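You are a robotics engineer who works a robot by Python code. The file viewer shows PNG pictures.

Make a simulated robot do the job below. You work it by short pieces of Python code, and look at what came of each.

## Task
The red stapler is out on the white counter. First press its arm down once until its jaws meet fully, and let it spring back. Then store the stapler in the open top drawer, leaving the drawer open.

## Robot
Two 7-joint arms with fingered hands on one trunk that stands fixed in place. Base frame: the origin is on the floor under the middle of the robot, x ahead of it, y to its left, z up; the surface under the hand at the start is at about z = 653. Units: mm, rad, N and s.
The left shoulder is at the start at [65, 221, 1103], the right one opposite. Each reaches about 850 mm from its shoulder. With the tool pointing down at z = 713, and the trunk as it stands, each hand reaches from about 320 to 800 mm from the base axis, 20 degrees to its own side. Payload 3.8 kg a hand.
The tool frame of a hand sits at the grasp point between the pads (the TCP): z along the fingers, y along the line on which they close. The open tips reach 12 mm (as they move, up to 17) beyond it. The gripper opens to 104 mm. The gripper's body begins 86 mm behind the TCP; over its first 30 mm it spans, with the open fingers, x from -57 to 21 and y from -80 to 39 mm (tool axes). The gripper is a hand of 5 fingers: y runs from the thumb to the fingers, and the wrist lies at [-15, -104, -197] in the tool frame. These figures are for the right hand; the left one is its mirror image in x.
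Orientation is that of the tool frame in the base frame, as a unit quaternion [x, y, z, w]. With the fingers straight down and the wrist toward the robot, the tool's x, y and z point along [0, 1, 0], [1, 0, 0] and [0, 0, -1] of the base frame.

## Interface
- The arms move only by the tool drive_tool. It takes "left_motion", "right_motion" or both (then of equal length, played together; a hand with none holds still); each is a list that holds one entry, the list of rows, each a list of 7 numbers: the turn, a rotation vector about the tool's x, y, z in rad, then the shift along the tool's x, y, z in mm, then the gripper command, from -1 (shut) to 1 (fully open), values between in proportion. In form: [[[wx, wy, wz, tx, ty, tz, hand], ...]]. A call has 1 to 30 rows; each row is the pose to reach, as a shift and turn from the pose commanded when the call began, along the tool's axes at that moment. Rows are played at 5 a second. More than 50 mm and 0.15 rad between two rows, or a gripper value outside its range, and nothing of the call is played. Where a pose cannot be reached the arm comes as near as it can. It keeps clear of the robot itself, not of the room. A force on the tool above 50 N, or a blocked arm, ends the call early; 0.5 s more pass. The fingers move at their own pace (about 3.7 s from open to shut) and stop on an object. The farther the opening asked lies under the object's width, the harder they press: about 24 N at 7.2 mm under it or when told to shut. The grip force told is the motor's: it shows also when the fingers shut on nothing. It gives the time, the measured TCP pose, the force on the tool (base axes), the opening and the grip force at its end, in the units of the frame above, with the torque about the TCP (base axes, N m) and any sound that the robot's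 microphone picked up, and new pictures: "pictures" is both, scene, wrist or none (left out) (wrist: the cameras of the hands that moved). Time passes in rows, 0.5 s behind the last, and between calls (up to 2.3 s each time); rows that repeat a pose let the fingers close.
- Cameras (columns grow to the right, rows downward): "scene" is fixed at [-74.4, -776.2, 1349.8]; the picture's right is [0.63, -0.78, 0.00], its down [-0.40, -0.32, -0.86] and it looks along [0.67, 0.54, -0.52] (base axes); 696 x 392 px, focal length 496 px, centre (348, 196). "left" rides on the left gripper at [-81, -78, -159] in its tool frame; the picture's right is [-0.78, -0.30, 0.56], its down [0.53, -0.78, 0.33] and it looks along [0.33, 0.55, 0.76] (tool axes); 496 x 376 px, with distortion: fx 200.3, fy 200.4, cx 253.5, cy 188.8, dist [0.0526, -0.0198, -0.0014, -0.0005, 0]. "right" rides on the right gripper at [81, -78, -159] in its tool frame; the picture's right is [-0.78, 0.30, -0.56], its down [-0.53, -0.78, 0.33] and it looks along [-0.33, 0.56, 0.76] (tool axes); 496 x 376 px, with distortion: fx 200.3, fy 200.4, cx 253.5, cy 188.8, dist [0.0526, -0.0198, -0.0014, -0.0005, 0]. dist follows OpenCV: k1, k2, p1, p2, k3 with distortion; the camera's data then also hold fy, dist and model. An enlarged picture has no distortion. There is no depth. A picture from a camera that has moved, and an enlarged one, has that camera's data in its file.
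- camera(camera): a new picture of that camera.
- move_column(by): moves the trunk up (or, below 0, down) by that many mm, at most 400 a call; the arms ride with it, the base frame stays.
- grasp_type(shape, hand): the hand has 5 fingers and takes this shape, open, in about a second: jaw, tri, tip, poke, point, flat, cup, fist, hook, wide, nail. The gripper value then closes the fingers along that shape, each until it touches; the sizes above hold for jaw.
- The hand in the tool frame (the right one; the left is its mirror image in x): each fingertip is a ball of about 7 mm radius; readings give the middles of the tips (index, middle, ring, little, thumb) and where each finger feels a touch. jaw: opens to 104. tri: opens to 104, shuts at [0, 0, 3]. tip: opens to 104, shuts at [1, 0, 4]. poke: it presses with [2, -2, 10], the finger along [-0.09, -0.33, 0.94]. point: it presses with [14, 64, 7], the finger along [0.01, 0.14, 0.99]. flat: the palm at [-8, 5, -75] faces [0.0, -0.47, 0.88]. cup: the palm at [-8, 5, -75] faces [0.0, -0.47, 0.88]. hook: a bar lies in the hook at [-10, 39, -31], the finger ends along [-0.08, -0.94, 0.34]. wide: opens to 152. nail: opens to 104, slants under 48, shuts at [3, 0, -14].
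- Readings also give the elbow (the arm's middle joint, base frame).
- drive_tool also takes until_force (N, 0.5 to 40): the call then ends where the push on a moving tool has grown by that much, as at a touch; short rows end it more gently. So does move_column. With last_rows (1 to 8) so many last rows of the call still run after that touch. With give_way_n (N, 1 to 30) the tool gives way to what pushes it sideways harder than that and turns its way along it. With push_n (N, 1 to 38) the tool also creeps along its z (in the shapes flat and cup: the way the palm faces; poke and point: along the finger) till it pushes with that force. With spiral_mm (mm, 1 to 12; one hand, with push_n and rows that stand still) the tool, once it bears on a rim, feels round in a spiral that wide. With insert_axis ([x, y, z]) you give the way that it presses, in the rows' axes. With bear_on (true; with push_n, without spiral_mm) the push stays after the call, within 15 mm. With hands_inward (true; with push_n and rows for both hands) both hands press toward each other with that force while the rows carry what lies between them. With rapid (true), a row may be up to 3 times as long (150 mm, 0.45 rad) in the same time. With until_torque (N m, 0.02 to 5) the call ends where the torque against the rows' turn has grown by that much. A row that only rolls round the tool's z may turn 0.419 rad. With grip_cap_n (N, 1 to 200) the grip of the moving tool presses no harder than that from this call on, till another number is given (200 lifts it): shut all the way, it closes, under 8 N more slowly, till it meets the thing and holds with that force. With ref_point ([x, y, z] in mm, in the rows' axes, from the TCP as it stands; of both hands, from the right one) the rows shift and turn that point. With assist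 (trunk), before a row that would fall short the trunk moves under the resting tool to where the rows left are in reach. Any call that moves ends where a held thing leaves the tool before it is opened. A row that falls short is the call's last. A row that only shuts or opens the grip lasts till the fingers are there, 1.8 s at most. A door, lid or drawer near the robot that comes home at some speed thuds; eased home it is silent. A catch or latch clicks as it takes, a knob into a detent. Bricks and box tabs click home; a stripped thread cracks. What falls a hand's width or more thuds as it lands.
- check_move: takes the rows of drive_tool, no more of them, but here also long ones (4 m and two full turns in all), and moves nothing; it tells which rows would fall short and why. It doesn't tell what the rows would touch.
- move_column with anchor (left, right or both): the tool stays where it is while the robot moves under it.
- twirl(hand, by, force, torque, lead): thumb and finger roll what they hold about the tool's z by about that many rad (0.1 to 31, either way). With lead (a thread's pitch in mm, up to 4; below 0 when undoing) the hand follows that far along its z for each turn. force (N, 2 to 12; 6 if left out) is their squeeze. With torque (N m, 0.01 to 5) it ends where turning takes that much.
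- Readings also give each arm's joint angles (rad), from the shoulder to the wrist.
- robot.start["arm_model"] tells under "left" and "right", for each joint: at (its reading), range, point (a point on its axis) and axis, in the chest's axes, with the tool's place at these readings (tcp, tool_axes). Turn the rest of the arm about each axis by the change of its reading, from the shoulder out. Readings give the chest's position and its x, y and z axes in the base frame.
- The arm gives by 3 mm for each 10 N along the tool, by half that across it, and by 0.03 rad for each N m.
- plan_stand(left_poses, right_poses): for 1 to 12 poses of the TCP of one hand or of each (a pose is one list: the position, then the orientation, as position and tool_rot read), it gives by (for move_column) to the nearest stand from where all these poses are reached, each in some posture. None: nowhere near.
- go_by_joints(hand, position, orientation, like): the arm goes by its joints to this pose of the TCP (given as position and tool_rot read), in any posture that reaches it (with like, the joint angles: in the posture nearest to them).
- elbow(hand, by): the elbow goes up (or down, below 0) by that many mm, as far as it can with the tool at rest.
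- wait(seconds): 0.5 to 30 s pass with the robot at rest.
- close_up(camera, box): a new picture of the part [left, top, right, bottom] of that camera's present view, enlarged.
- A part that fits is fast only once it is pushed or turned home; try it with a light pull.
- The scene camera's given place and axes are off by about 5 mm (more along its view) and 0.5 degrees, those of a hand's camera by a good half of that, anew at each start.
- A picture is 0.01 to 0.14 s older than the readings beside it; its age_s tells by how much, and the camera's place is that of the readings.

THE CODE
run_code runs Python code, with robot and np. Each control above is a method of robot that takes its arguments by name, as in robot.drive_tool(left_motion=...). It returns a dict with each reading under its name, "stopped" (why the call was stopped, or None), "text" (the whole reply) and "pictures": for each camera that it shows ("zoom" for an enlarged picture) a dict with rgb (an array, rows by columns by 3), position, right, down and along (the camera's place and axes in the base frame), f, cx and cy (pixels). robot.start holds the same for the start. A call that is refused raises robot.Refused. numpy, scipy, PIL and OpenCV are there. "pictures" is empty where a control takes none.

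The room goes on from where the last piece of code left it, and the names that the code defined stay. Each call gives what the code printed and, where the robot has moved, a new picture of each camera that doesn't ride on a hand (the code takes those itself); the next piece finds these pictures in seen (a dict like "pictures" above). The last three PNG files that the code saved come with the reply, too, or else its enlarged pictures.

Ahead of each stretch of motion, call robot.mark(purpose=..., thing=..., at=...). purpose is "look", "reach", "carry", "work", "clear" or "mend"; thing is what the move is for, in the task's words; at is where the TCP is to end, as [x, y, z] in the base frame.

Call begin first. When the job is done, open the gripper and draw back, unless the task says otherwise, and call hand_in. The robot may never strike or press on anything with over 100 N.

Request:
begin()

```text
The code runs in /workdir/runs/start0.
t: 0.0
left_position: [492.9, -61.3, 1040.4]
left_tool_rot: [0.707, 0.708, 0.0, 0.0]
left_contact_force: [-0.7, -0.7, -0.7]
left_torque: [0.02, 0.01, 0.02]
left_width: 104.0
left_gripper_force: 0.0
left_shape: jaw
left_fingertips: [[-6.1, 58.0, 2.4], [11.2, 59.0, 3.5], [27.6, 60.1, 0.8], [42.9, 57.1, -18.7], [0.0, -59.2, 2.0]]
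left_joint angles: [1.569, 0.117, -0.997, 1.763, 0.737, -2.011, 1.192]
left_elbow: [352.1, 233.4, 1064.9]
right_position: [391.9, -434.3, 1118.7]
right_tool_rot: [0.707, 0.708, 0.0, 0.0]
right_contact_force: [-0.4, 0.7, -0.4]
right_torque: [0.0, 0.0, 0.03]
right_width: 103.5
right_gripper_force: 0.1
right_shape: jaw
right_fingertips: [[6.0, 57.8, 3.3], [-10.8, 59.5, 3.7], [-28.1, 59.2, 0.6], [-42.9, 56.6, -19.7], [0.0, -59.2, 2.2]]
right_joint angles: [1.028, 2.155, -0.442, 2.012, 2.039, -1.168, 0.155]
right_elbow: [-28.2, -473.5, 1226.3]
trunk travel left (down, up): [-186.0, 271.0]
chest position: [25.2, 0.1, 1111.2]
chest axes: [[0.9815, 0.0, -0.1914], [0.0, 1.0, 0.0001], [0.1914, -0.0001, 0.9815]]
at 0 s; pictures: scene
```

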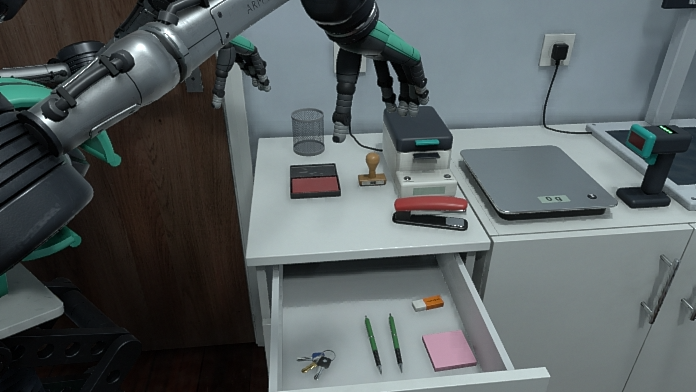

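```python
from PIL import Image
print(robot.start.keys())
print(robot.start['arm_model'])
P={}
for c in ['scene','left','right']:
    r=robot.camera(camera=c)
    p=r['pictures'][c]; P[c]=p
    print(c,{k:v for k,v in p.items() if k!='rgb'})
    Image.fromarray(p['rgb']).resize((p['rgb'].shape[1]*2,p['rgb'].shape[0]*2),Image.LANCZOS).save(f'{c}0.png')
```

```text
dict_keys(['stopped', 'text', 't', 'left_position', 'left_tool_rot', 'left_contact_force', 'left_torque', 'left_width', 'left_gripper_force', 'left_shape', 'left_fingertips', 'left_joint angles', 'left_elbow', 'right_position', 'right_tool_rot', 'right_contact_force', 'right_torque', 'right_width', 'right_gripper_force', 'right_shape', 'right_fingertips', 'right_joint angles', 'right_elbow', 'trunk travel left (down, up)', 'chest position', 'chest axes', 'pictures', 'arm_model'])
{'left': {'at': [1.56975, 0.11729, -0.99728, 1.76191, 0.73688, -2.0101, 1.19258], 'range': [[-1.15192, 2.96706], [-0.40143, 2.56563], [-2.56563, 2.56563], [0.03491, 2.51327], [-2.86234, 2.86234], [-2.00713, 2.00713], [-3.00197, 3.00197]], 'point': [[39.7, 152.2, 0.2], [39.7, 221.2, 0.2], [126.7, 231.5, 0.1], [332.6, 230.7, 16.0], [352.4, 141.2, 74.9], [332.0, -46.5, 193.8], [372.8, -46.4, 157.0]], 'axis': [[0.0, -1.0, 0.0001], [0.0009, 0.0001, 1.0], [-0.9931, -0.117, 0.0009], [0.0628, -0.539, -0.84], [0.0917, 0.8412, -0.5329], [-0.6214, -0.3698, -0.6907], [-0.7432, -0.0007, 0.669]], 'slides': [False, False, False, False, False, False, False], 'tcp': [472.2, -61.3, 20.1], 'tool_axes': [[-0.0009, 1.0, 0.0001], [0.9816, 0.0009, 0.191], [0.191, 0.0002, -0.9816]]}, 'right': {'at': [1.0287, 2.15583, -0.44087, 2.01167, 2.03854, -1.1671, 0.15568], 'range': [[-1.15192, 2.96706], [-0.40143, 2.56563], [-2.56563, 2.56563], [0.03491, 2.51327], [-2.86234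, 2.86234], [-2.00713, 2.00713], [-3.00197, 3.00197]], 'point': [[39.7, -151.9, 0.2], [39.7, -221.0, 0.2], [-1.8, -294.0, 25.2], [-75.6, -471.4, 100.9], [15.8, -481.7, 159.4], [216.4, -449.9, 251.6], [257.3, -449.8, 214.8]], 'axis': [[0.0, -1.0, 0.0001], [-0.5157, -0.0001, -0.8567], [-0.4731, -0.8337, 0.2849], [-0.4259, 0.4995, 0.7544], [0.8993, 0.1427, 0.4133], [0.1039, -0.9879, 0.115], [0.7438, 0.0004, -0.6684]], 'slides': [False, False, False, False, False, False, False], 'tcp': [356.7, -434.8, 78.0], 'tool_axes': [[-0.0003, 1.0, 0.0003], [0.9814, 0.0002, 0.1918], [0.1918, 0.0003, -0.9814]]}}
scene {'position': array([ -74.4, -776.2, 1349.8]), 'right': array([ 0.6274, -0.7787,  0.    ]), 'down': array([-0.402 , -0.3239, -0.8564]), 'along': array([ 0.6669,  0.5374, -0.5162]), 'f': 496.2, 'cx': 348.0, 'cy': 196.0, 'age_s': 0.052}
left {'position': array([ 415.3, -143.2, 1197.8]), 'right': array([-0.2973, -0.7755, -0.557 ]), 'down': array([-0.7771,  0.5355, -0.3307]), 'along': array([ 0.5547,  0.3345, -0.7618]), 'f': 200.3, 'cx': 253.5, 'cy': 188.8, 'fy': 200.4, 'dist': array([ 0.0526, -0.0198, -0.0014, -0.0005,  0.    ]), 'model': 'radial', 'age_s': 0.047}
right {'position': array([ 313.8, -352.8, 1276.5]), 'right': array([ 0.2967, -0.7761,  0.5565]), 'down': array([-0.7774, -0.5347, -0.3314]), 'along': array([ 0.5547, -0.3343, -0.7619]), 'f': 200.3, 'cx': 253.5, 'cy': 188.8, 'fy': 200.4, 'dist': array([ 0.0526, -0.0198, -0.0014, -0.0005,  0.    ]), 'model': 'radial', 'age_s': 0.029}
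at 0 s; pictures: scene0.png, left0.png, right0.png
```

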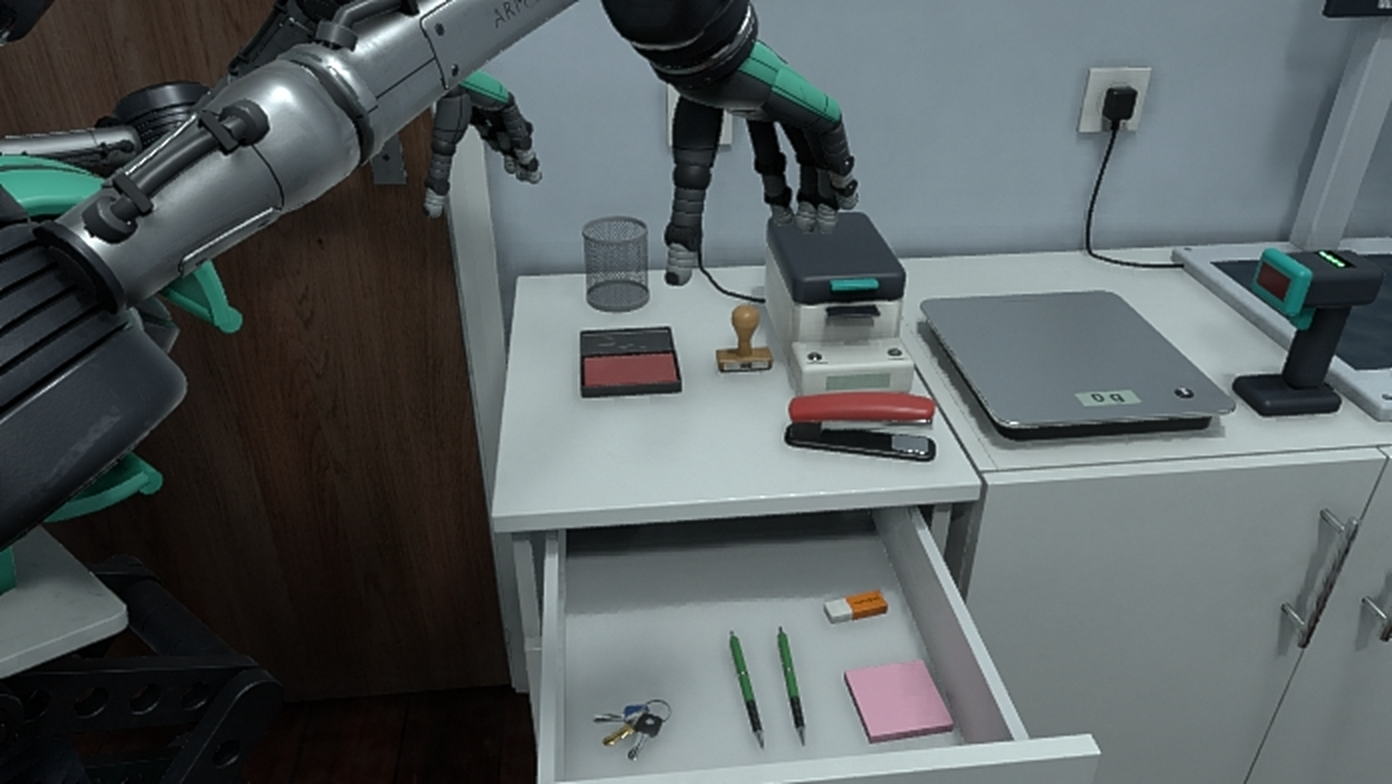

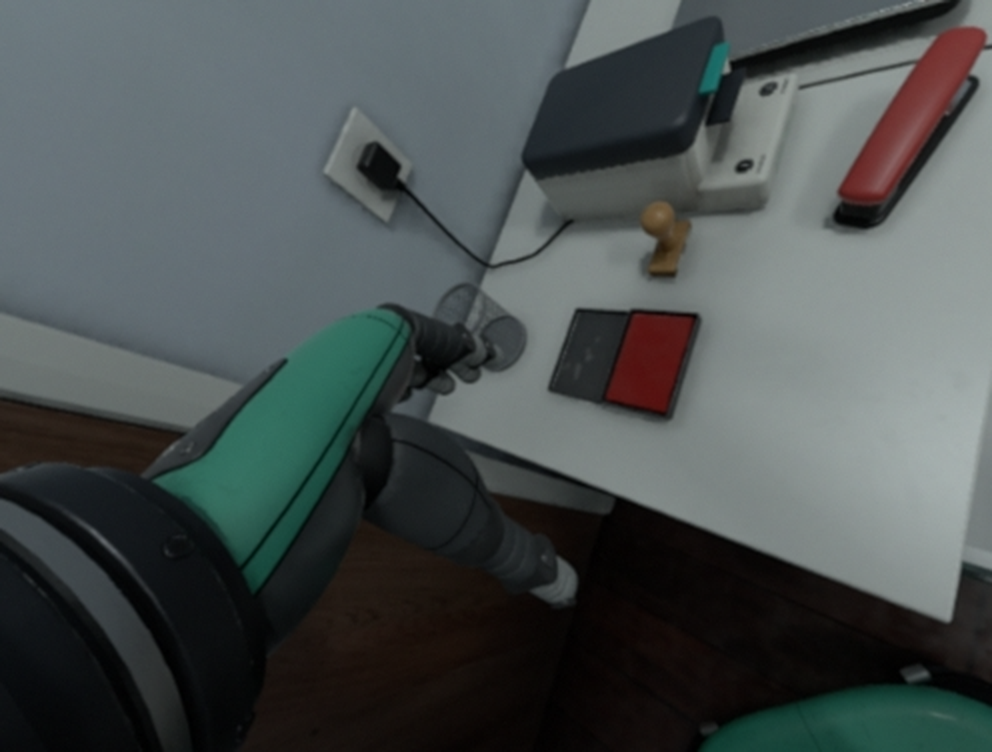

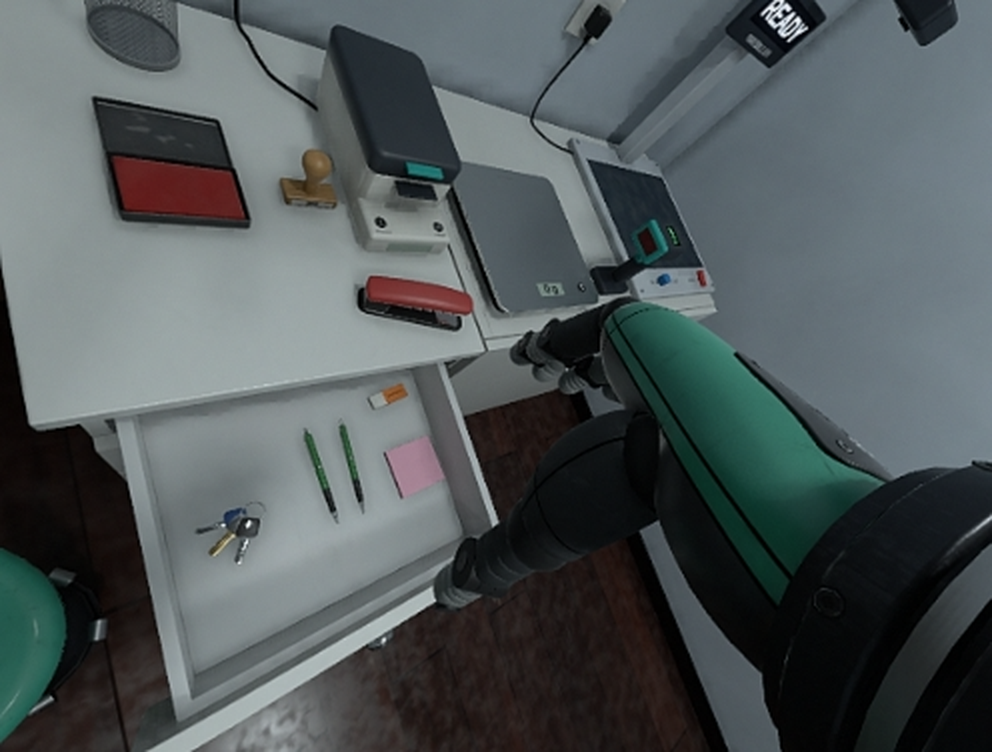

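```python
Z={}
def zoom(c,box,name):
    r=robot.close_up(camera=c,box=box)
    p=r['pictures']['zoom']; Z[name]=p
    print(name,p['rgb'].shape,{k:v for k,v in p.items() if k!='rgb'})
    Image.fromarray(p['rgb']).save(name+'.png')
    return p
zoom('scene',[380,180,480,245],'zs')
zoom('left',[396,0,496,125],'zl')
zoom('right',[168,120,248,180],'zr')
```

```text
zs (392, 696, 3) {'position': array([ -74.4, -776.2, 1349.8]), 'right': array([ 0.6274, -0.7787,  0.    ]), 'down': array([-0.402 , -0.3239, -0.8564]), 'along': array([ 0.6669,  0.5374, -0.5162]), 'f': 2992.2, 'cx': -146.5, 'cy': 96.5, 'age_s': 0.052}
zl (375, 496, 3) {'position': array([ 415.3, -143.2, 1197.8]), 'right': array([-0.2973, -0.7755, -0.557 ]), 'down': array([-0.7771,  0.5355, -0.3307]), 'along': array([ 0.5547,  0.3345, -0.7618]), 'f': 609.7, 'cx': -275.2, 'cy': 561.7, 'age_s': 0.047}
zr (375, 496, 3) {'position': array([ 313.8, -352.8, 1276.5]), 'right': array([ 0.2967, -0.7761,  0.5565]), 'down': array([-0.7774, -0.5347, -0.3314]), 'along': array([ 0.5547, -0.3343, -0.7619]), 'f': 1253.8, 'cx': 529.9, 'cy': 428.3, 'age_s': 0.029}
at 0 s; pictures: zs.png, zl.png, zr.png
```

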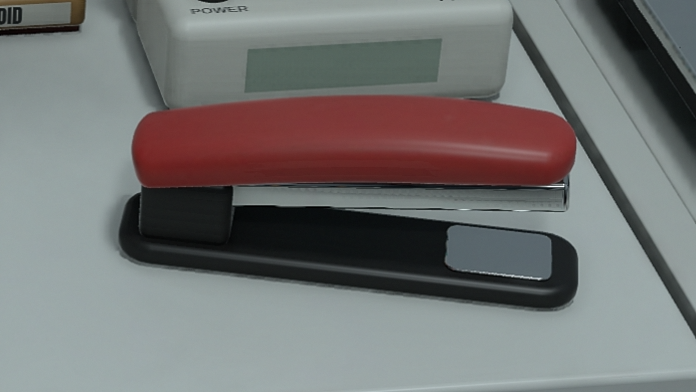

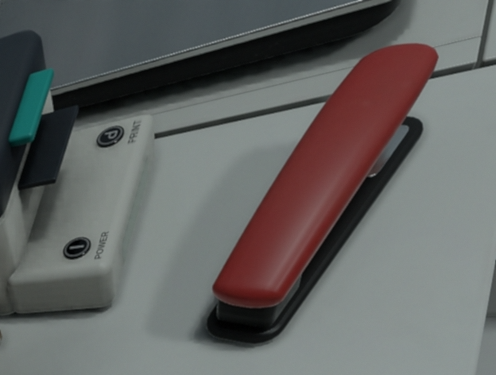

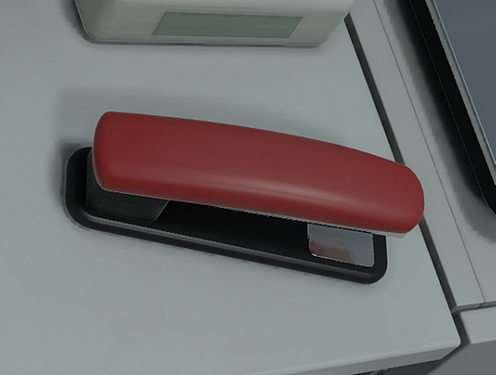

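```python
import cv2
from scipy.spatial.transform import Rotation as R
def ray(p,u,v):
    if 'dist' in p:
        K=np.array([[p['f'],0,p['cx']],[0,p['fy'],p['cy']],[0,0,1]])
        x,y=cv2.undistortPointsIter(np.array([[[u,v]]],float),K,np.array(p['dist']),None,None,(3,100,1e-9))[0,0]
    else:
        x=(u-p['cx'])/p['f']; y=(v-p['cy'])/p['f']
    d=x*np.array(p['right'])+y*np.array(p['down'])+np.array(p['along'])
    return np.array(p['position'],float),d/np.linalg.norm(d)
def tri(*obs):
    A=np.zeros((3,3));b=np.zeros(3);rs=[ray(*o) for o in obs]
    for o,d in rs:
        M=np.eye(3)-np.outer(d,d);A+=M;b+=M@o
    X=np.linalg.solve(A,b)
    return X.round(1),[round(float(np.linalg.norm(np.cross(X-o,d))),1) for o,d in rs]
def onz(p,u,v,z):
    o,d=ray(p,u,v);return (o+d*(z-o[2])/d[2]).round(1)
def proj(p,X):
    X=np.atleast_2d(np.array(X,float))-p['position']
    c=np.stack([X@p['right'],X@p['down'],X@p['along']],1)
    if 'dist' in p:
        K=np.array([[p['f'],0,p['cx']],[0,p['fy'],p['cy']],[0,0,1]])
        return cv2.projectPoints(c,np.zeros(3),np.zeros(3),K,np.array(p['dist']))[0][:,0]
    return c[:,:2]/c[:,2:]*p['f']+[p['cx'],p['cy']]
S,L,Rr=P['scene'],P['left'],P['right']
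print('counter FL',tri((S,493/2,517/2),(L,951/2,621/2),(Rr,29/2,424/2)))
print('counter FR',tri((S,980/2,484/2),(Rr,485/2,347/2)))
print('ink FL',tri((S,582/2,391/2),(L,671/2,418/2),(Rr,121/2,214/2)))
print('ink FR',tri((S,682/2,385/2),(L,701/2,313/2),(Rr,250/2,221/2)))
print('power',tri((S,815/2,357/2),(L,744/2,165/2),(Rr,381/2,223/2)))
print('print',tri((S,895/2,353/2),(L,768/2,90/2),(Rr,439/2,228/2)))
print('pen tip1',tri((S,763/2,748/2),(Rr,337/2,523/2)))
print('pen tip2',tri((S,804/2,744/2),(Rr,363/2,513/2)))
print('pen top1',tri((S,732/2,631/2),(Rr,306/2,428/2)))
print('pen top2',tri((S,781/2,627/2),(Rr,340/2,419/2)))
print('key',tri((S,649/2,724/2),(Rr,248/2,527/2)))
print('eraser',tri((S,857/2,605/2),(Rr,388/2,396/2)))
print('pad',tri((S,846/2,672/2),(Rr,385/2,451/2)))
zoom('scene',[230,230,560,392],'zs2')
zoom('right',[0,160,280,376],'zr2')
```

```text
counter FL (array([ 357.5, -189.9,  795.5]), [3.6, 0.6, 4.0])
counter FR (array([ 688.8, -509.7,  791.1]), [2.8, 2.8])
ink FL (array([ 551.5, -113.7,  808.4]), [2.6, 1.6, 4.0])
ink FR (array([ 628.4, -189. ,  809.3]), [2.6, 2.6, 4.6])
power (array([ 723.8, -295.2,  838.4]), [1.4, 1.4, 2.1])
print (array([ 785.3, -357.3,  837.8]), [1.0, 1.0, 1.9])
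pen tip1 (array([ 399.3, -465.5,  657.6]), [1.4, 1.4])
pen tip2 (array([ 424. , -490.7,  658.4]), [1.3, 1.3])
pen top1 (array([ 492.8, -362.7,  657.7]), [0.8, 0.8])
pen top2 (array([ 528.2, -395.2,  655.6]), [1.3, 1.3])
key (array([ 356.9, -373.7,  658.6]), [2.1, 2.1])
eraser (array([ 598. , -438.5,  658.7]), [1.3, 1.3])
pad (array([ 516.3, -476.2,  658.3]), [0.9, 0.9])
zs2 (392, 696, 3) {'position': array([ -74.4, -776.2, 1349.8]), 'right': array([ 0.6274, -0.7787,  0.    ]), 'down': array([-0.402 , -0.3239, -0.8564]), 'along': array([ 0.6669,  0.5374, -0.5162]), 'f': 1046.4, 'cx': 248.9, 'cy': -21.4, 'age_s': 0.052}
zr2 (375, 496, 3) {'position': array([ 313.8, -352.8, 1276.5]), 'right': array([ 0.2967, -0.7761,  0.5565]), 'down': array([-0.7774, -0.5347, -0.3314]), 'along': array([ 0.5547, -0.3343, -0.7619]), 'f': 350.0, 'cx': 442.5, 'cy': 50.1, 'age_s': 0.029}
at 0 s; pictures: zs2.png, zr2.png
```

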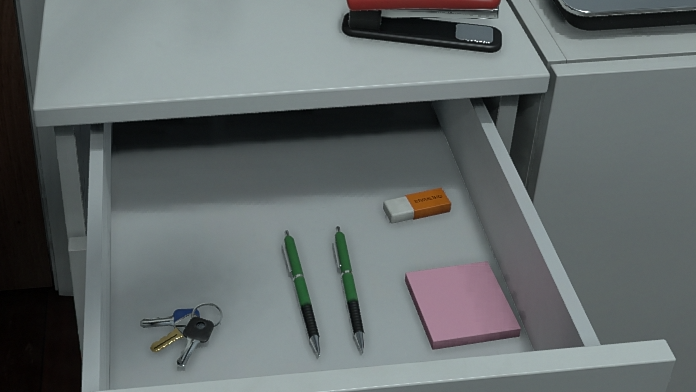

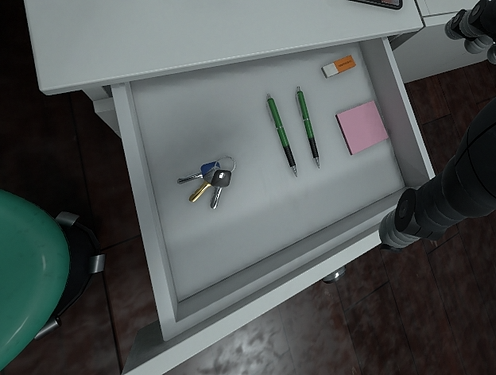

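```python
O=np.array([357.5,-189.9,0]); ang=np.arctan2(-509.7+189.9,688.8-357.5)
U=np.array([np.cos(ang),np.sin(ang),0]); W=np.array([-np.sin(ang),np.cos(ang),0]); Zu=np.array([0,0,1.])
def cf(X): X=np.array(X,float); return np.array([(X-O)@U,(X-O)@W,X[2]]).round(1)
def fc(u,w,z): return O+u*U+w*W+z*Zu
print(np.degrees(ang))
zs2,zr2,zs,zl,zr=[Z[k] for k in ['zs2','zr2','zs','zl','zr']]
for n,a,b in [('pen1 tip',(318,358),(296,177)),('pen2 tip',(362,354),(319,168)),('pen1 top',(286,231),(268,94)),('pen2 top',(337,226),(297,86)),('keyhole',(200,325),(221,175)),('keytip',(180,366),(213,208)),('keytip2',(141,323),(178,181)),('pad',(406,272),(335,114)),('pad2',(489,263),(373,100)),('pad3',(432,343),(354,153))]:
    X,e=tri((zs2,*a),(zr2,*b));print(n,X,e,cf(X))
def ortho(p,z,ur=(-60,520),wr=(-400,250),s=1.5):
    us=np.arange(ur[0],ur[1],1/s); ws=np.arange(wr[1],wr[0],-1/s)
    uu,ww=np.meshgrid(us,ws)
    X=O+uu[...,None]*U+ww[...,None]*W+z*Zu
    q=proj(p,X.reshape(-1,3)).reshape(*uu.shape,2).astype(np.float32)
    im=cv2.remap(p['rgb'],q[...,0],q[...,1],cv2.INTER_CUBIC)
    st=50 if s<3 else 20
    for u in range(int(np.ceil(ur[0]/st)*st),ur[1],st):
        x=int((u-ur[0])*s); cv2.line(im,(x,0),(x,8),(255,255,0),1); cv2.putText(im,str(u),(x-10,20),0,0.35,(255,255,0))
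        for w in range(int(np.ceil(wr[0]/st)*st),wr[1],st):
            y=int((wr[1]-w)*s); cv2.circle(im,(x,y),1,(0,255,255),-1); cv2.putText(im,str(w),(0,y+4),0,0.35,(255,255,0))
    return im
Image.fromarray(np.hstack([ortho(S,653,s=1.2),ortho(Rr,653,s=1.2)])).save('o1.png')
Image.fromarray(np.vstack([ortho(q,795,(260,480),(20,150),3.2) for q in (zs,zl,zr)])).save('o2.png')
```

```text
-43.98812323753955
pen1 tip [ 397.1 -466.5  655.9] [0.8, 0.8] [ 220.6 -171.5  655.9]
pen2 tip [ 422.9 -492.3  656.2] [0.1, 0.1] [ 257.1 -172.2  656.2]
pen1 top [ 492.  -361.9  657.1] [1.2, 1.2] [216.2 -30.3 657.1]
pen2 top [ 527.4 -393.9  655.8] [1.4, 1.4] [263.9 -28.8 655.8]
keyhole [ 360.3 -371.3  658.1] [2.1, 2.1] [ 128.  -128.6  658.1]
keytip [ 319.7 -386.3  658.7] [1.8, 1.8] [ 109.2 -167.6  658.7]
keytip2 [ 334.1 -329.2  653.7] [1.8, 1.8] [  79.9 -116.5  653.7]
pad [ 515.3 -474.4  659.5] [2.0, 2.0] [311.1 -95.1 659.5]
pad2 [ 573.4 -525.8  657.6] [0.6, 0.6] [388.6 -91.7 657.6]
pad3 [ 466.7 -533.2  660.4] [2.2, 2.2] [ 317.  -171.2  660.4]
at 0 s; pictures: o1.png, o2.png
```

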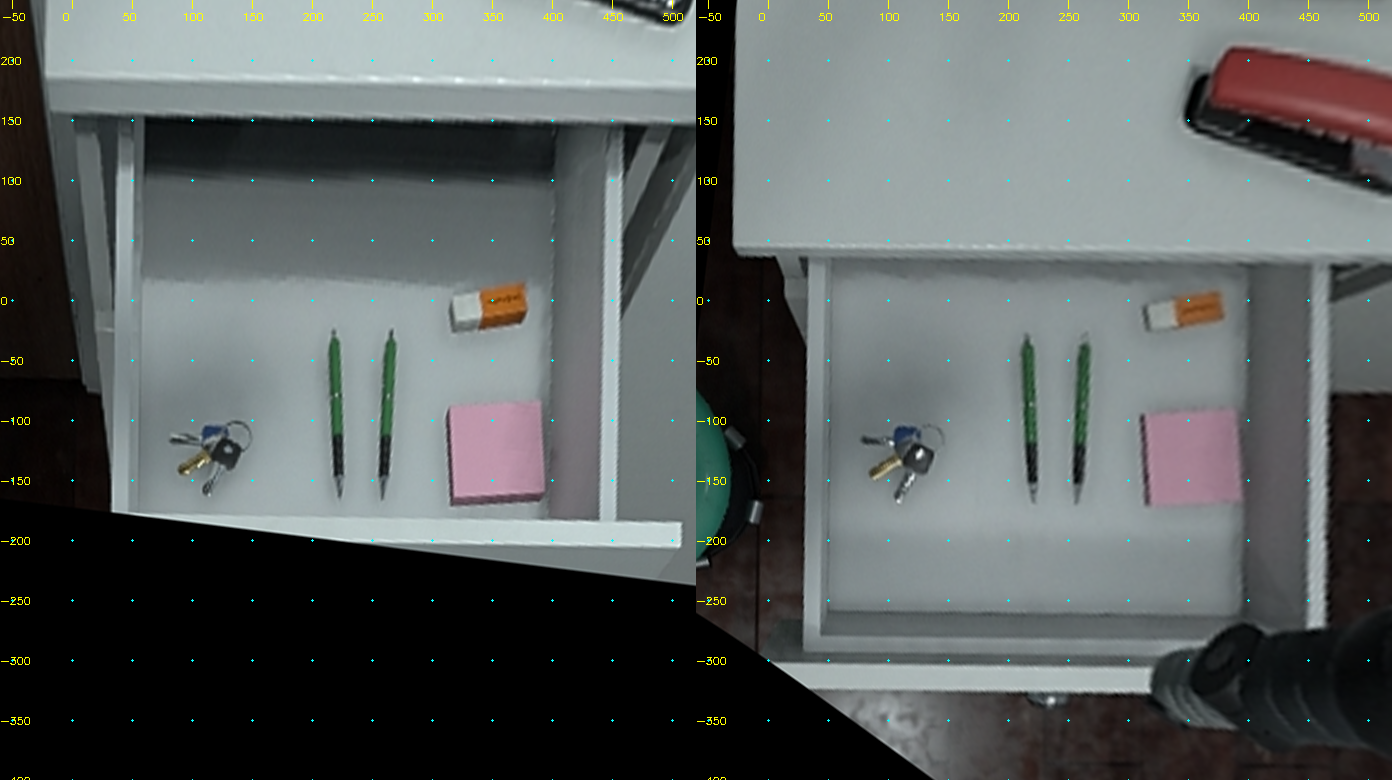

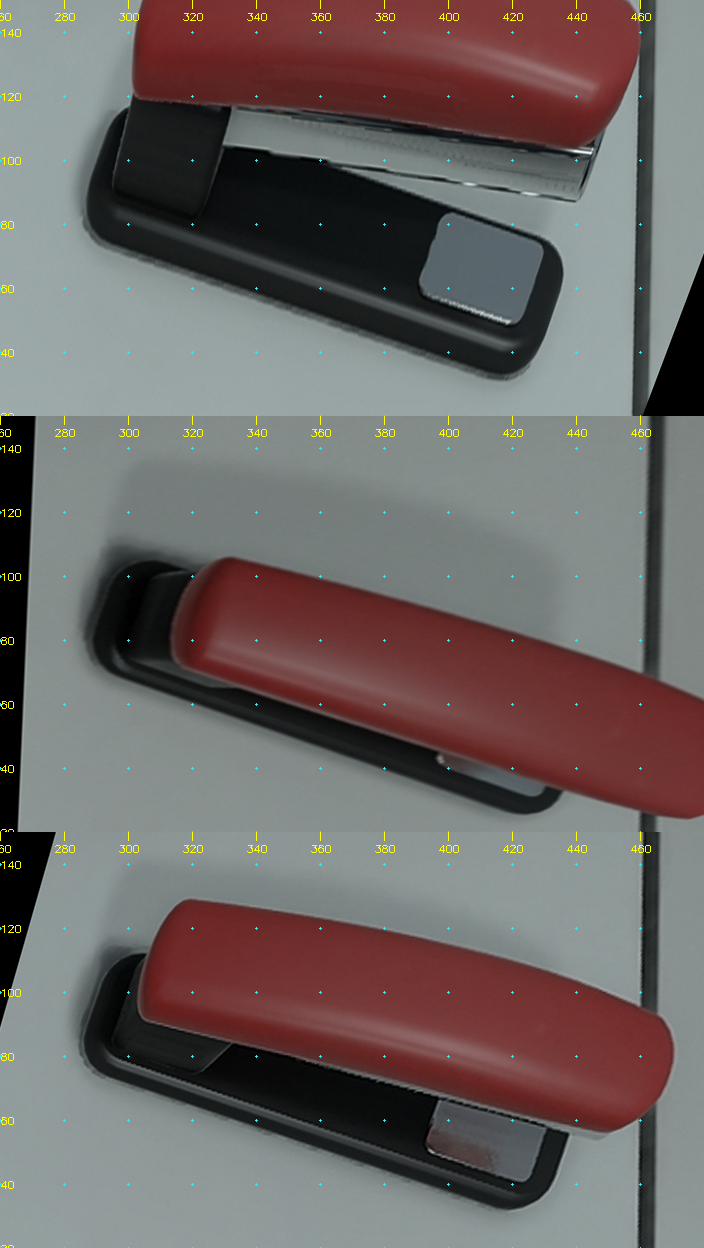

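```python
def redmask(p):
    im=p['rgb'].astype(float); 
    m=((im[...,0]>1.45*im[...,1])&(im[...,0]>40)).astype(np.uint8)
    m=cv2.morphologyEx(m,cv2.MORPH_CLOSE,np.ones((9,9),np.uint8))
    n,lab,st,_=cv2.connectedComponentsWithStats(m); k=1+np.argmax(st[1:,4])
    m=(lab==k).astype(np.uint8)
    c,_=cv2.findContours(m,cv2.RETR_EXTERNAL,cv2.CHAIN_APPROX_NONE); cv2.drawContours(m,c,-1,1,-1)
    return m
sa=ang-np.radians(18.5); A=np.array([np.cos(sa),np.sin(sa),0]); B=np.array([-np.sin(sa),np.cos(sa),0]); C=fc(361,70,0)
aa,bb,zz=np.meshgrid(np.arange(-90,95,1.),np.arange(-35,36,1.),np.arange(800,890,1.),indexing='ij')
X=(C+aa[...,None]*A+bb[...,None]*B+zz[...,None]*Zu).reshape(-1,3)
ok=np.ones(len(X),bool)
for p in (zs,zl,zr):
    m=redmask(p); q=proj(p,X).round().astype(int)
    ins=(q[:,0]>=0)&(q[:,0]<m.shape[1])&(q[:,1]>=0)&(q[:,1]<m.shape[0])
    o=np.zeros(len(X),bool); o[ins]=m[q[ins,1],q[ins,0]]>0; ok&=o
ok=ok.reshape(aa.shape)
for i in range(0,185,8):
    if ok[i].any(): print(aa[i,0,0],bb[i][ok[i]].min(),bb[i][ok[i]].max(),zz[i][ok[i]].min(),zz[i][ok[i]].max())
print(C,np.degrees(sa))
# drawer: intersect rays with planes
def onplane(p,u,v,n,d0):
    o,d=ray(p,u,v); t=(d0-(o-O)@n)/(d@n); return cf(o+t*d)
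for z in (720,730,740,750,760,770):
    print(z,'front panel inner top edge S',cf(onz(zs2,600,345,z)),'R',cf(onz(zr2,250,313,z)),'| right wall top inner S',cf(onz(zs2,585,346,z)),'R',cf(onz(zr2,428,180,z)), 'inner front wall', cf(onz(zr2,176,320,z)))
print(cf(onz(zr2,178,302,653)))
print('printer front',cf(onz(zr,90,42,795)),cf(onz(zr,320,47,795)))
zoom('right',[60,260,240,376],'zr3')
```

```text
-66.0 -26.0 12.0 819.0 857.0
-58.0 -27.0 16.0 810.0 861.0
-50.0 -27.0 19.0 805.0 863.0
-42.0 -28.0 22.0 804.0 865.0
-34.0 -28.0 22.0 806.0 867.0
-26.0 -28.0 22.0 807.0 869.0
-18.0 -29.0 22.0 808.0 871.0
-10.0 -29.0 23.0 809.0 872.0
-2.0 -29.0 23.0 810.0 873.0
6.0 -29.0 24.0 810.0 874.0
14.0 -29.0 24.0 811.0 875.0
22.0 -29.0 24.0 812.0 875.0
30.0 -27.0 24.0 813.0 874.0
38.0 -25.0 24.0 813.0 872.0
46.0 -24.0 24.0 814.0 868.0
54.0 -22.0 24.0 815.0 863.0
62.0 -15.0 23.0 817.0 856.0
[ 665.84929158 -390.25397272    0.        ] -62.48812323753955
720 front panel inner top edge S [ 418.2 -236.6  720. ] R [ 113.9 -298.   720. ] | right wall top inner S [ 406.9 -236.1  720. ] R [ 406.7 -260.2  720. ] inner front wall [  48.2 -263.4  720. ]
730 front panel inner top edge S [ 413.2 -244.3  730. ] R [ 113.3 -295.4  730. ] | right wall top inner S [ 402.  -243.8  730. ] R [ 400.9 -258.2  730. ] inner front wall [  48.8 -261.3  730. ]
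740 front panel inner top edge S [ 408.1 -252.   740. ] R [ 112.7 -292.6  740. ] | right wall top inner S [ 397.  -251.5  740. ] R [ 395.1 -256.2  740. ] inner front wall [  49.5 -259.3  740. ]
750 front panel inner top edge S [ 402.9 -259.7  750. ] R [ 112.2 -289.9  750. ] | right wall top inner S [ 392.2 -259.3  750. ] R [ 389.2 -254.2  750. ] inner front wall [  50.1 -257.2  750. ]
760 front panel inner top edge S [ 397.8 -267.4  760. ] R [ 111.5 -287.2  760. ] | right wall top inner S [ 387.2 -267.   760. ] R [ 383.4 -252.2  760. ] inner front wall [  50.7 -255.1  760. ]
770 front panel inner top edge S [ 392.7 -275.1  770. ] R [ 111.  -284.5  770. ] | right wall top inner S [ 382.3 -274.6  770. ] R [ 377.5 -250.2  770. ] inner front wall [  51.3 -253.   770. ]
[  49.8 -259.2  653. ]
printer front [321.1 164.  795. ] [440.8 161.9 795. ]
zr3 (375, 496, 3) {'position': array([ 313.8, -352.8, 1276.5]), 'right': array([ 0.2967, -0.7761,  0.5565]), 'down': array([-0.7774, -0.5347, -0.3314]), 'along': array([ 0.5547, -0.3343, -0.7619]), 'f': 569.2, 'cx': 533.0, 'cy': -169.3, 'age_s': 0.029}
at 0 s; pictures: zr3.png
```

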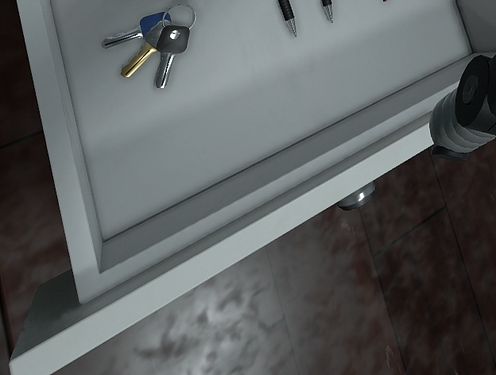

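```python
def sf(X): X=np.array(X,float)-C; return np.array([X@A,X@B,X[2]]).round(1)
def fs(a,b,z): return C+a*A+b*B+z*Zu
def onb(p,u,v,b):
    o,d=ray(p,u,v); t=(b-(o-C)@B)/(d@B); return sf(o+t*d)
print('base near bottom',sf(onz(zs,135,262,795)),sf(onz(zs,550,308,795)))
for n,uv,b in [('cap bot hinge',(143,186),-15),('cap bot mid',(350,183),-16),('cap bot tip',(555,185),-14),('top hinge',(152,113),10),('top mid',(350,96),8),('top 3/4',(480,101),8),('top tip',(555,113),8),('mag bot tip',(567,211),-9),('anvil near',(548,280),-12),('anvil far',(548,236),14)]:
    print(n,onb(zs,*uv,b))
for n,o in [('cap corner',[(zs,143,186),(zr,102,190),(zl,277,303)]),('anvil corner',[(zs,549,279),(zr,373,266)]),('anvil c2',[(zs,447,266),(zr,310,252),(zl,370,176)])]:
    X,e=tri(*o);print(n,sf(X),e)
def Rdown(yaw):
    y=np.array([np.cos(yaw),np.sin(yaw),0]); z=-Zu; return R.from_matrix(np.stack([np.cross(y,z),y,z],1))
Rg=Rdown(sa+np.pi/2)
fa=np.array([-0.09,-0.33,0.94]);fa/=np.linalg.norm(fa)
ax=np.cross(fa,[0,0,1]); tilt=R.from_rotvec(ax/np.linalg.norm(ax)*np.arccos(fa[2]))
Rp=Rg*tilt; print(Rp.apply(fa))
tipo=np.array([2,-2,10.])
cmd=[np.array(robot.start['right_position'],float),R.from_quat(robot.start['right_tool_rot'])]
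def row(p,r,g,c=None):
    c=c or cmd
    return [*map(float,(c[1].inv()*r).as_rotvec()),*map(float,c[1].inv().apply(np.array(p)-c[0])),float(g)]
Rd=Rdown(ang)
poses=[(fs(52,0,900)-Rp.apply(tipo),Rp),(fs(52,0,830)-Rp.apply(tipo),Rp),(fs(-10,0,900),Rg),(fs(-10,0,835),Rg),(fs(-10,0,900),Rg),(fc(181,-160,880),Rd),(fc(181,-160,690),Rd)]
print(robot.check_move(right_motion=[[row(p,r,1) for p,r in poses]])['text'])
```

```text
base near bottom [-69.3 -17.5 795. ] [ 64.6 -17.4 795. ]
cap bot hinge [-68.3 -15.  823.3]
cap bot mid [ -2.5 -16.  833.4]
cap bot tip [ 61.  -14.  839.4]
top hinge [-68.9  10.  836. ]
top mid [ -5.3   8.  851.3]
top 3/4 [ 35.7   8.  854.3]
top tip [ 59.4   8.  852.6]
mag bot tip [ 66.2  -9.  827.1]
anvil near [ 63.2 -12.  802.1]
anvil far [ 63.1  14.  802. ]
cap corner [-68.4 -18.4 826.5] [0.9, 1.6, 1.2]
anvil corner [ 63.8 -13.3 804. ] [0.7, 0.7]
anvil c2 [ 30.8 -15.6 806.7] [0.9, 1.4, 0.9]
[ 2.06916103e-16  1.09104884e-16 -1.00000000e+00]
every row is in reach
right fingertips at the last pose, as now bent (base frame): [[421.0, -467.0, 687.0], [410.0, -480.0, 686.0], [399.0, -492.0, 690.0], [387.0, -502.0, 709.0], [333.0, -390.0, 688.0]]
at 0 s; pictures: scene
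```

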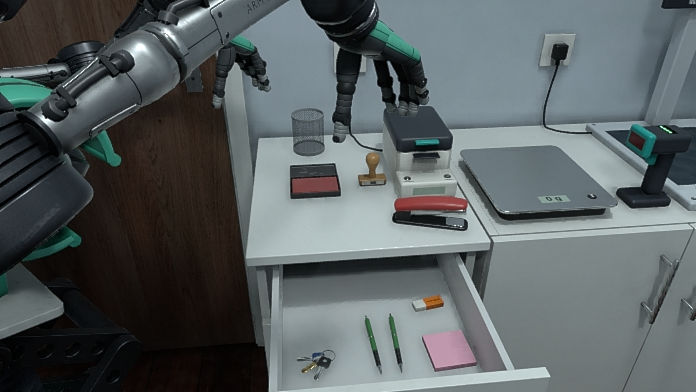

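```python
from scipy.spatial.transform import Slerp
from scipy.interpolate import CubicSpline
def ease(t): return t*t*(3-2*t)
def show(r):
    print('stopped:',r['stopped'])
    print('\n'.join(l for l in r['text'].split('\n') if not l.startswith(('left_','chest','trunk'))))
def meas(r): return np.array(r['right_position'],float),R.from_quat(r['right_tool_rot'])
def play(poses,**kw):
    global cmd,last
    r=robot.drive_tool(right_motion=[[row(*q) for q in poses]],**kw)
    cmd=[np.array(poses[-1][0],float),poses[-1][1]] if not r['stopped'] else list(meas(r))
    last=r; show(r); return r
def line(p,r,g,n,g0=None,ctrl=None):
    sl=Slerp([0,1],R.concatenate([cmd[1],r])); out=[]
    pts=[cmd[0]]+[np.array(c,float) for c in (ctrl or [])]+[np.array(p,float)]
    for i in range(1,n+1):
        s=ease(i/n); q=list(pts)
        while len(q)>1: q=[q[k]*(1-s)+q[k+1]*s for k in range(len(q)-1)]
        out.append((q[0],sl(s),g if g0 is None else g0+(g-g0)*s))
    return out
hov=fs(50,0,892)-Rp.apply(tipo)
robot.mark(purpose='reach',thing='red stapler',at=hov.round().tolist())
r=robot.grasp_type(shape='poke',hand='right'); show(r)
r=play(line(hov,Rp,1,16,ctrl=[hov+[-30,0,130]]),pictures='wrist')
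H=r['pictures']['right']; Image.fromarray(H['rgb']).resize((992,752),Image.LANCZOS).save('h.png')
print(hov)
```

```text
stopped: None
t: 1.6
right_position: [391.8, -434.3, 1118.8]
right_tool_rot: [0.707, 0.708, 0.0, 0.0]
right_contact_force: [0.9, -0.6, -0.2]
right_torque: [0.01, 0.01, 0.04]
right_width: 0.2
right_gripper_force: 0.0
right_shape: poke
right_fingertips: [[1.7, 6.8, 4.7], [-8.9, -2.2, -42.3], [-25.4, -6.7, -52.8], [-38.1, -7.7, -57.1], [10.2, 1.0, -37.7]]
right_joint angles: [1.03, 2.155, -0.442, 2.012, 2.039, -1.168, 0.155]
right_elbow: [-32.1, -471.1, 1222.2]
stopped: None
t: 5.8
right_position: [686.6, -438.6, 902.4]
right_tool_rot: [0.514, 0.84, 0.167, 0.047]
right_contact_force: [-0.2, 0.3, 1.3]
right_torque: [-0.04, 0.01, -0.01]
right_width: 0.2
right_gripper_force: 0.1
right_shape: poke
right_fingertips: [[1.5, 1.6, 3.5], [-9.3, -2.4, -46.8], [-24.6, -6.9, -54.3], [-37.6, -7.7, -61.6], [6.4, -3.0, -41.0]]
right_joint angles: [1.152, 0.815, -0.379, 0.855, 1.548, -1.126, -0.838]
right_elbow: [251.2, -423.8, 1006.4]
right joints allow a turn about the tool's z of: [2.443, -0.175]
[ 689.07118103 -437.82903749  901.87703733]
at 6 s; pictures: scene, h.png
```

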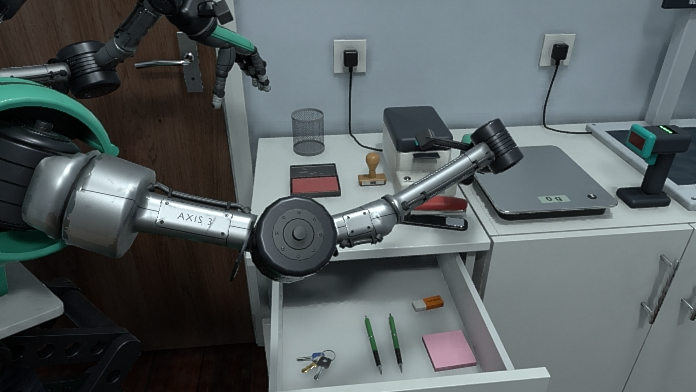

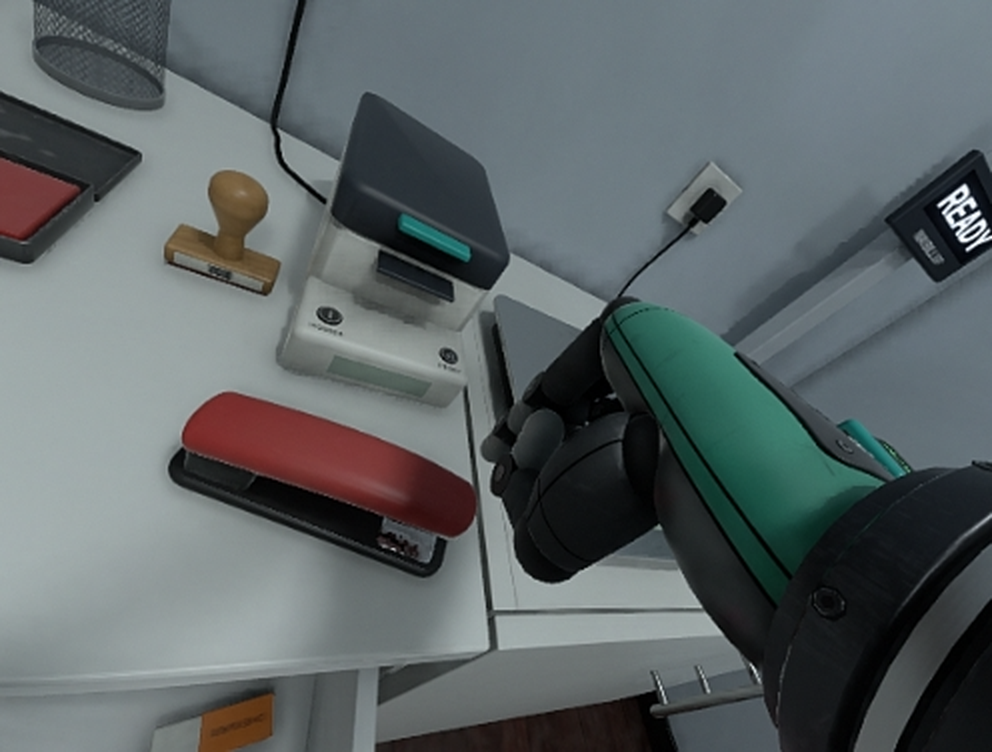

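```python
zh=zoom('right',[70,170,270,310],'zh')
r=robot.camera(camera='left'); L2=r['pictures']['left']; Image.fromarray(L2['rgb']).resize((992,752),Image.LANCZOS).save('l.png'); print(r['text'])
zs3=zoom('scene',[390,120,530,245],'zs3')
p,rr=meas(r); tip=p+rr.apply(r['right_fingertips'][0]); print(sf(tip),proj(zh,tip),proj(L2,tip)*2,proj(zs3,tip))
```

```text
zh (375, 496, 3) {'position': array([ 542.7, -435.5, 1033.7]), 'right': array([ 0.4753, -0.6889,  0.5474]), 'down': array([-0.3254, -0.7156, -0.6181]), 'along': array([ 0.8175,  0.1156, -0.5643]), 'f': 510.9, 'cx': 453.8, 'cy': 59.0, 'age_s': 0.039}
taken
zs3 (392, 696, 3) {'position': array([ -74.4, -776.2, 1349.8]), 'right': array([ 0.6274, -0.7787,  0.    ]), 'down': array([-0.402 , -0.3239, -0.8564]), 'along': array([ 0.6669,  0.5374, -0.5162]), 'f': 1556.0, 'cx': -3.2, 'cy': 238.3, 'age_s': 0.029}
Traceback (most recent call last):
  File "code8", line 4, in <module>
    p,rr=meas(r); tip=p+rr.apply(r['right_fingertips'][0]); print(sf(tip),proj(zh,tip),proj(L2,tip)*2,proj(zs3,tip))
         ~~~~^^^
  File "code7", line 7, in meas
    def meas(r): return np.array(r['right_position'],float),R.from_quat(r['right_tool_rot'])
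                                 ~^^^^^^^^^^^^^^^^^^
KeyError: 'right_position'
at 6 s; pictures: zh.png, l.png, zs3.png
```

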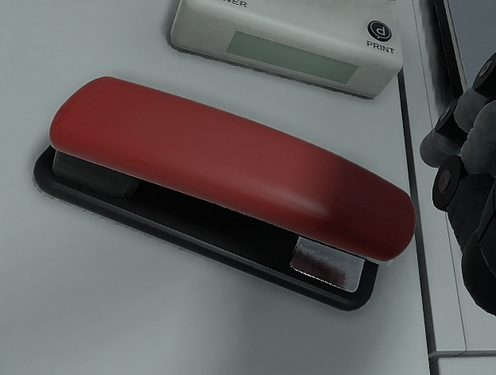

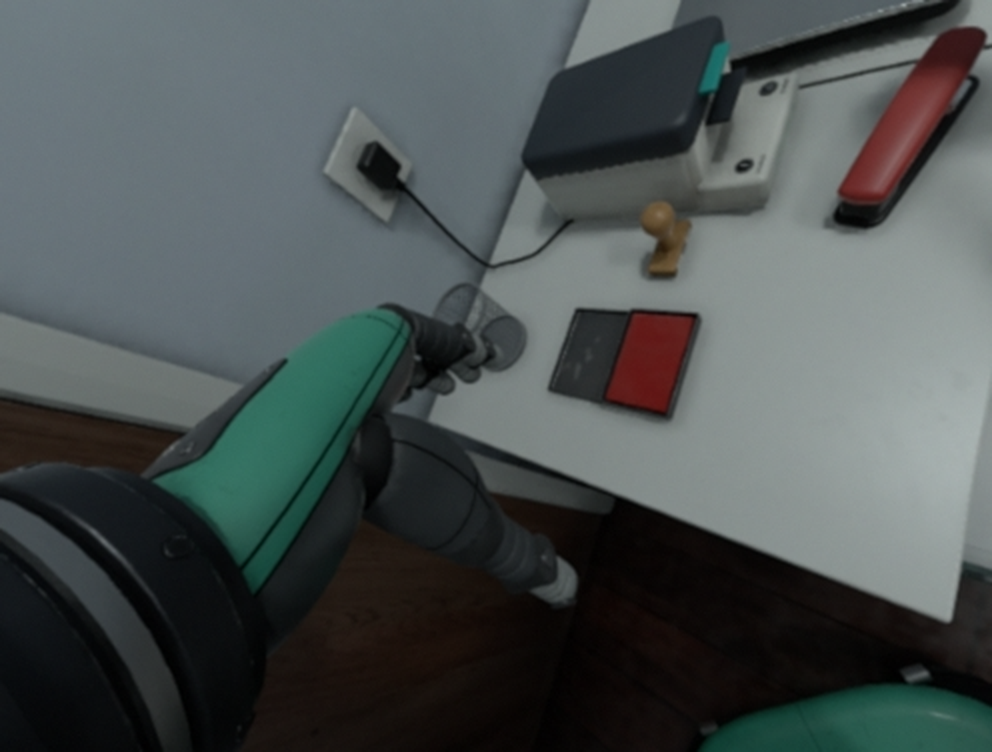

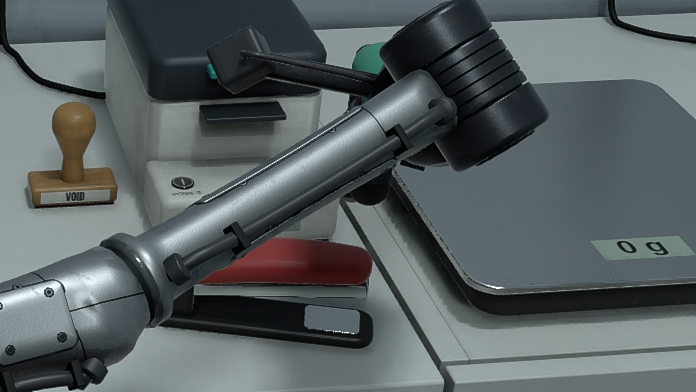

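```python
from scipy.optimize import least_squares
p,rr=meas(last); tip=p+rr.apply(last['right_fingertips'][0]); print(sf(tip),proj(zh,tip),proj(L2,tip)*2,proj(zs3,tip))
def adj(p,e):
    M=np.stack([p['right'],p['down'],p['along']],1); M2=M@R.from_rotvec(e[3:]).as_matrix()
    q=dict(p); q['position']=p['position']+M@e[:3]; q['right'],q['down'],q['along']=M2.T; return q
cams={'S':(S,0),'zs':(zs,0),'zs2':(zs2,0),'zs3':(zs3,0),'L':(L,1),'zl':(zl,1),'R':(Rr,2),'zr':(zr,2),'zr2':(zr2,2),'H':(H,2),'zh':(zh,2)}
h=lambda u,v:(u/2,v/2)
F={'power':[('zs3',182,183),('zl',77,248),('R',*h(381,223)),('H',*h(329,315))],
'print':[('S',*h(895,353)),('zl',110,136),('R',*h(439,228)),('zh',380,31)],
'lcd1':[('zs',245,92),('zr',153,35),('zh',226,52)],
'lcd2':[('zs',438,82),('zr',288,38),('zh',346,85)],
'lcd3':[('zs',248,49),('zr',166,11),('zh',236,31)],
'lcd4':[('zs',442,39),('zr',304,16),('zh',359,66)],
'anv1':[('zs',549,279),('zr',373,266),('zh',354,291)],
'anv2':[('zs',447,266),('zr',310,252),('zl',370,176),('zh',292,266)],
'FL':[('S',*h(493,517)),('L',*h(951,621)),('R',*h(29,424))],
'knob':[('zs3',74,122),('L',*h(658,218)),('R',*h(317,163)),('H',*h(238,199))],
'p1':[('zs2',318,358),('zr2',296,177)],'p2':[('zs2',362,354),('zr2',319,168)],'p3':[('zs2',286,231),('zr2',268,94)],'p4':[('zs2',337,226),('zr2',297,86)],'kh':[('zs2',200,325),('zr2',221,175)]}
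names=list(F); X0=np.array([tri(*[(cams[c][0],u,v) for c,u,v in F[n]])[0] for n in names])
def res(x):
    E=x[:18].reshape(3,6); X=x[18:].reshape(-1,3); out=[]
    cs={k:adj(p,E[i]) for k,(p,i) in cams.items()}
    for n,Xn in zip(names,X):
        for c,u,v in F[n]: out+=list((proj(cs[c],Xn)[0]-[u,v])/(0.6 if len(c)==1 else (2 if c=='zs' else 1.0)))
    out+=list((proj(cs['zh'],tip)[0]-[435,151])/3)
    for i,(a,b) in enumerate([(5,.008),(2.5,.004),(2.5,.004)]): out+=list(E[i,:3]/a)+list(E[i,3:]/b)
    return np.array(out)
s=least_squares(res,np.r_[np.zeros(18),X0.ravel()],x_scale='jac'); E=s.x[:18].reshape(3,6); print(E.round(4),np.sqrt((s.fun**2).mean()))
for n,Xn in zip(names,s.x[18:].reshape(-1,3)): print(n,sf(Xn),cf(Xn))
cs={k:adj(p,E[i]) for k,(p,i) in cams.items()}
print(proj(cs['zh'],tip))
def ortho_s(p,z,s=4):
    a_,b_=np.meshgrid(np.arange(-100,100,1/s),np.arange(40,-40,-1/s))
    X=C+a_[...,None]*A+b_[...,None]*B+z*Zu
    q=proj(p,X.reshape(-1,3)).reshape(*a_.shape,2).astype(np.float32)
    im=cv2.remap(p['rgb'],q[...,0],q[...,1],cv2.INTER_CUBIC); im=(255*(im/255.)**0.7).astype(np.uint8)
    for a in range(-100,100,20):
        cv2.putText(im,str(a),((a+100)*s-8,10),0,0.35,(255,255,0))
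        for b in range(-30,40,10): cv2.circle(im,((a+100)*s,(40-b)*s),2 if b==0 else 1,(0,255,255),-1)
    return im
Image.fromarray(np.hstack([np.vstack([ortho_s(cs[k],z) for k in ('zs','zl','zr','zh')]) for z in (803,850)])).save('o3.png')
```

```text
[ 50.7  -1.3 899.8] [[443.35000653 152.73236358]] [[962.27568207 -18.76018265]] [[356.16249548 185.422133  ]]
[[ 5.2600e-01 -3.1185e+00 -8.1819e+00  6.0000e-04 -7.0000e-04 -1.2000e-03]
 [-1.1768e+00 -4.2820e-01 -1.6697e+00  1.9000e-03  1.5000e-03 -2.0000e-03]
 [ 1.9775e+00  8.5820e-01  2.8241e+00  4.0000e-04  1.1000e-03  1.6000e-03]] 0.4712440879374824
power [-57.5  93.  843.3] [336.  176.4 843.3]
print [ 26.4 119.4 843.4] [423.9 174.8 843.4]
lcd1 [-41.6  74.8 813.8] [345.3 154.2 813.8]
lcd2 [ 24.8  97.3 812.2] [415.4 154.4 812.2]
lcd3 [-41.6  75.4 831. ] [345.4 154.7 831. ]
lcd4 [ 24.6  97.2 830.4] [415.2 154.4 830.4]
anv1 [ 64.3 -16.6 810. ] [416.7  33.9 810. ]
anv2 [ 32.5 -16.4 810.2] [386.6  44.1 810.2]
FL [-318.8 -181.3  798.5] [  1.1  -0.8 798.5]
knob [-137.9  127.3  863.9] [270.6 234.5 863.9]
p1 [ -54.8 -273.4  657.8] [ 222.2 -171.9  657.8]
p2 [ -20.2 -262.6  658. ] [ 258.5 -172.6  658. ]
p3 [-103.7 -142.3  661.5] [217.5 -32.  661.5]
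p4 [ -58.8 -125.7  660.5] [265.3 -30.5 660.5]
kh [-156.  -262.2  660.3] [ 129.8 -129.2  660.3]
[[437.52168183 152.06521228]]
at 6 s; pictures: o3.png
```

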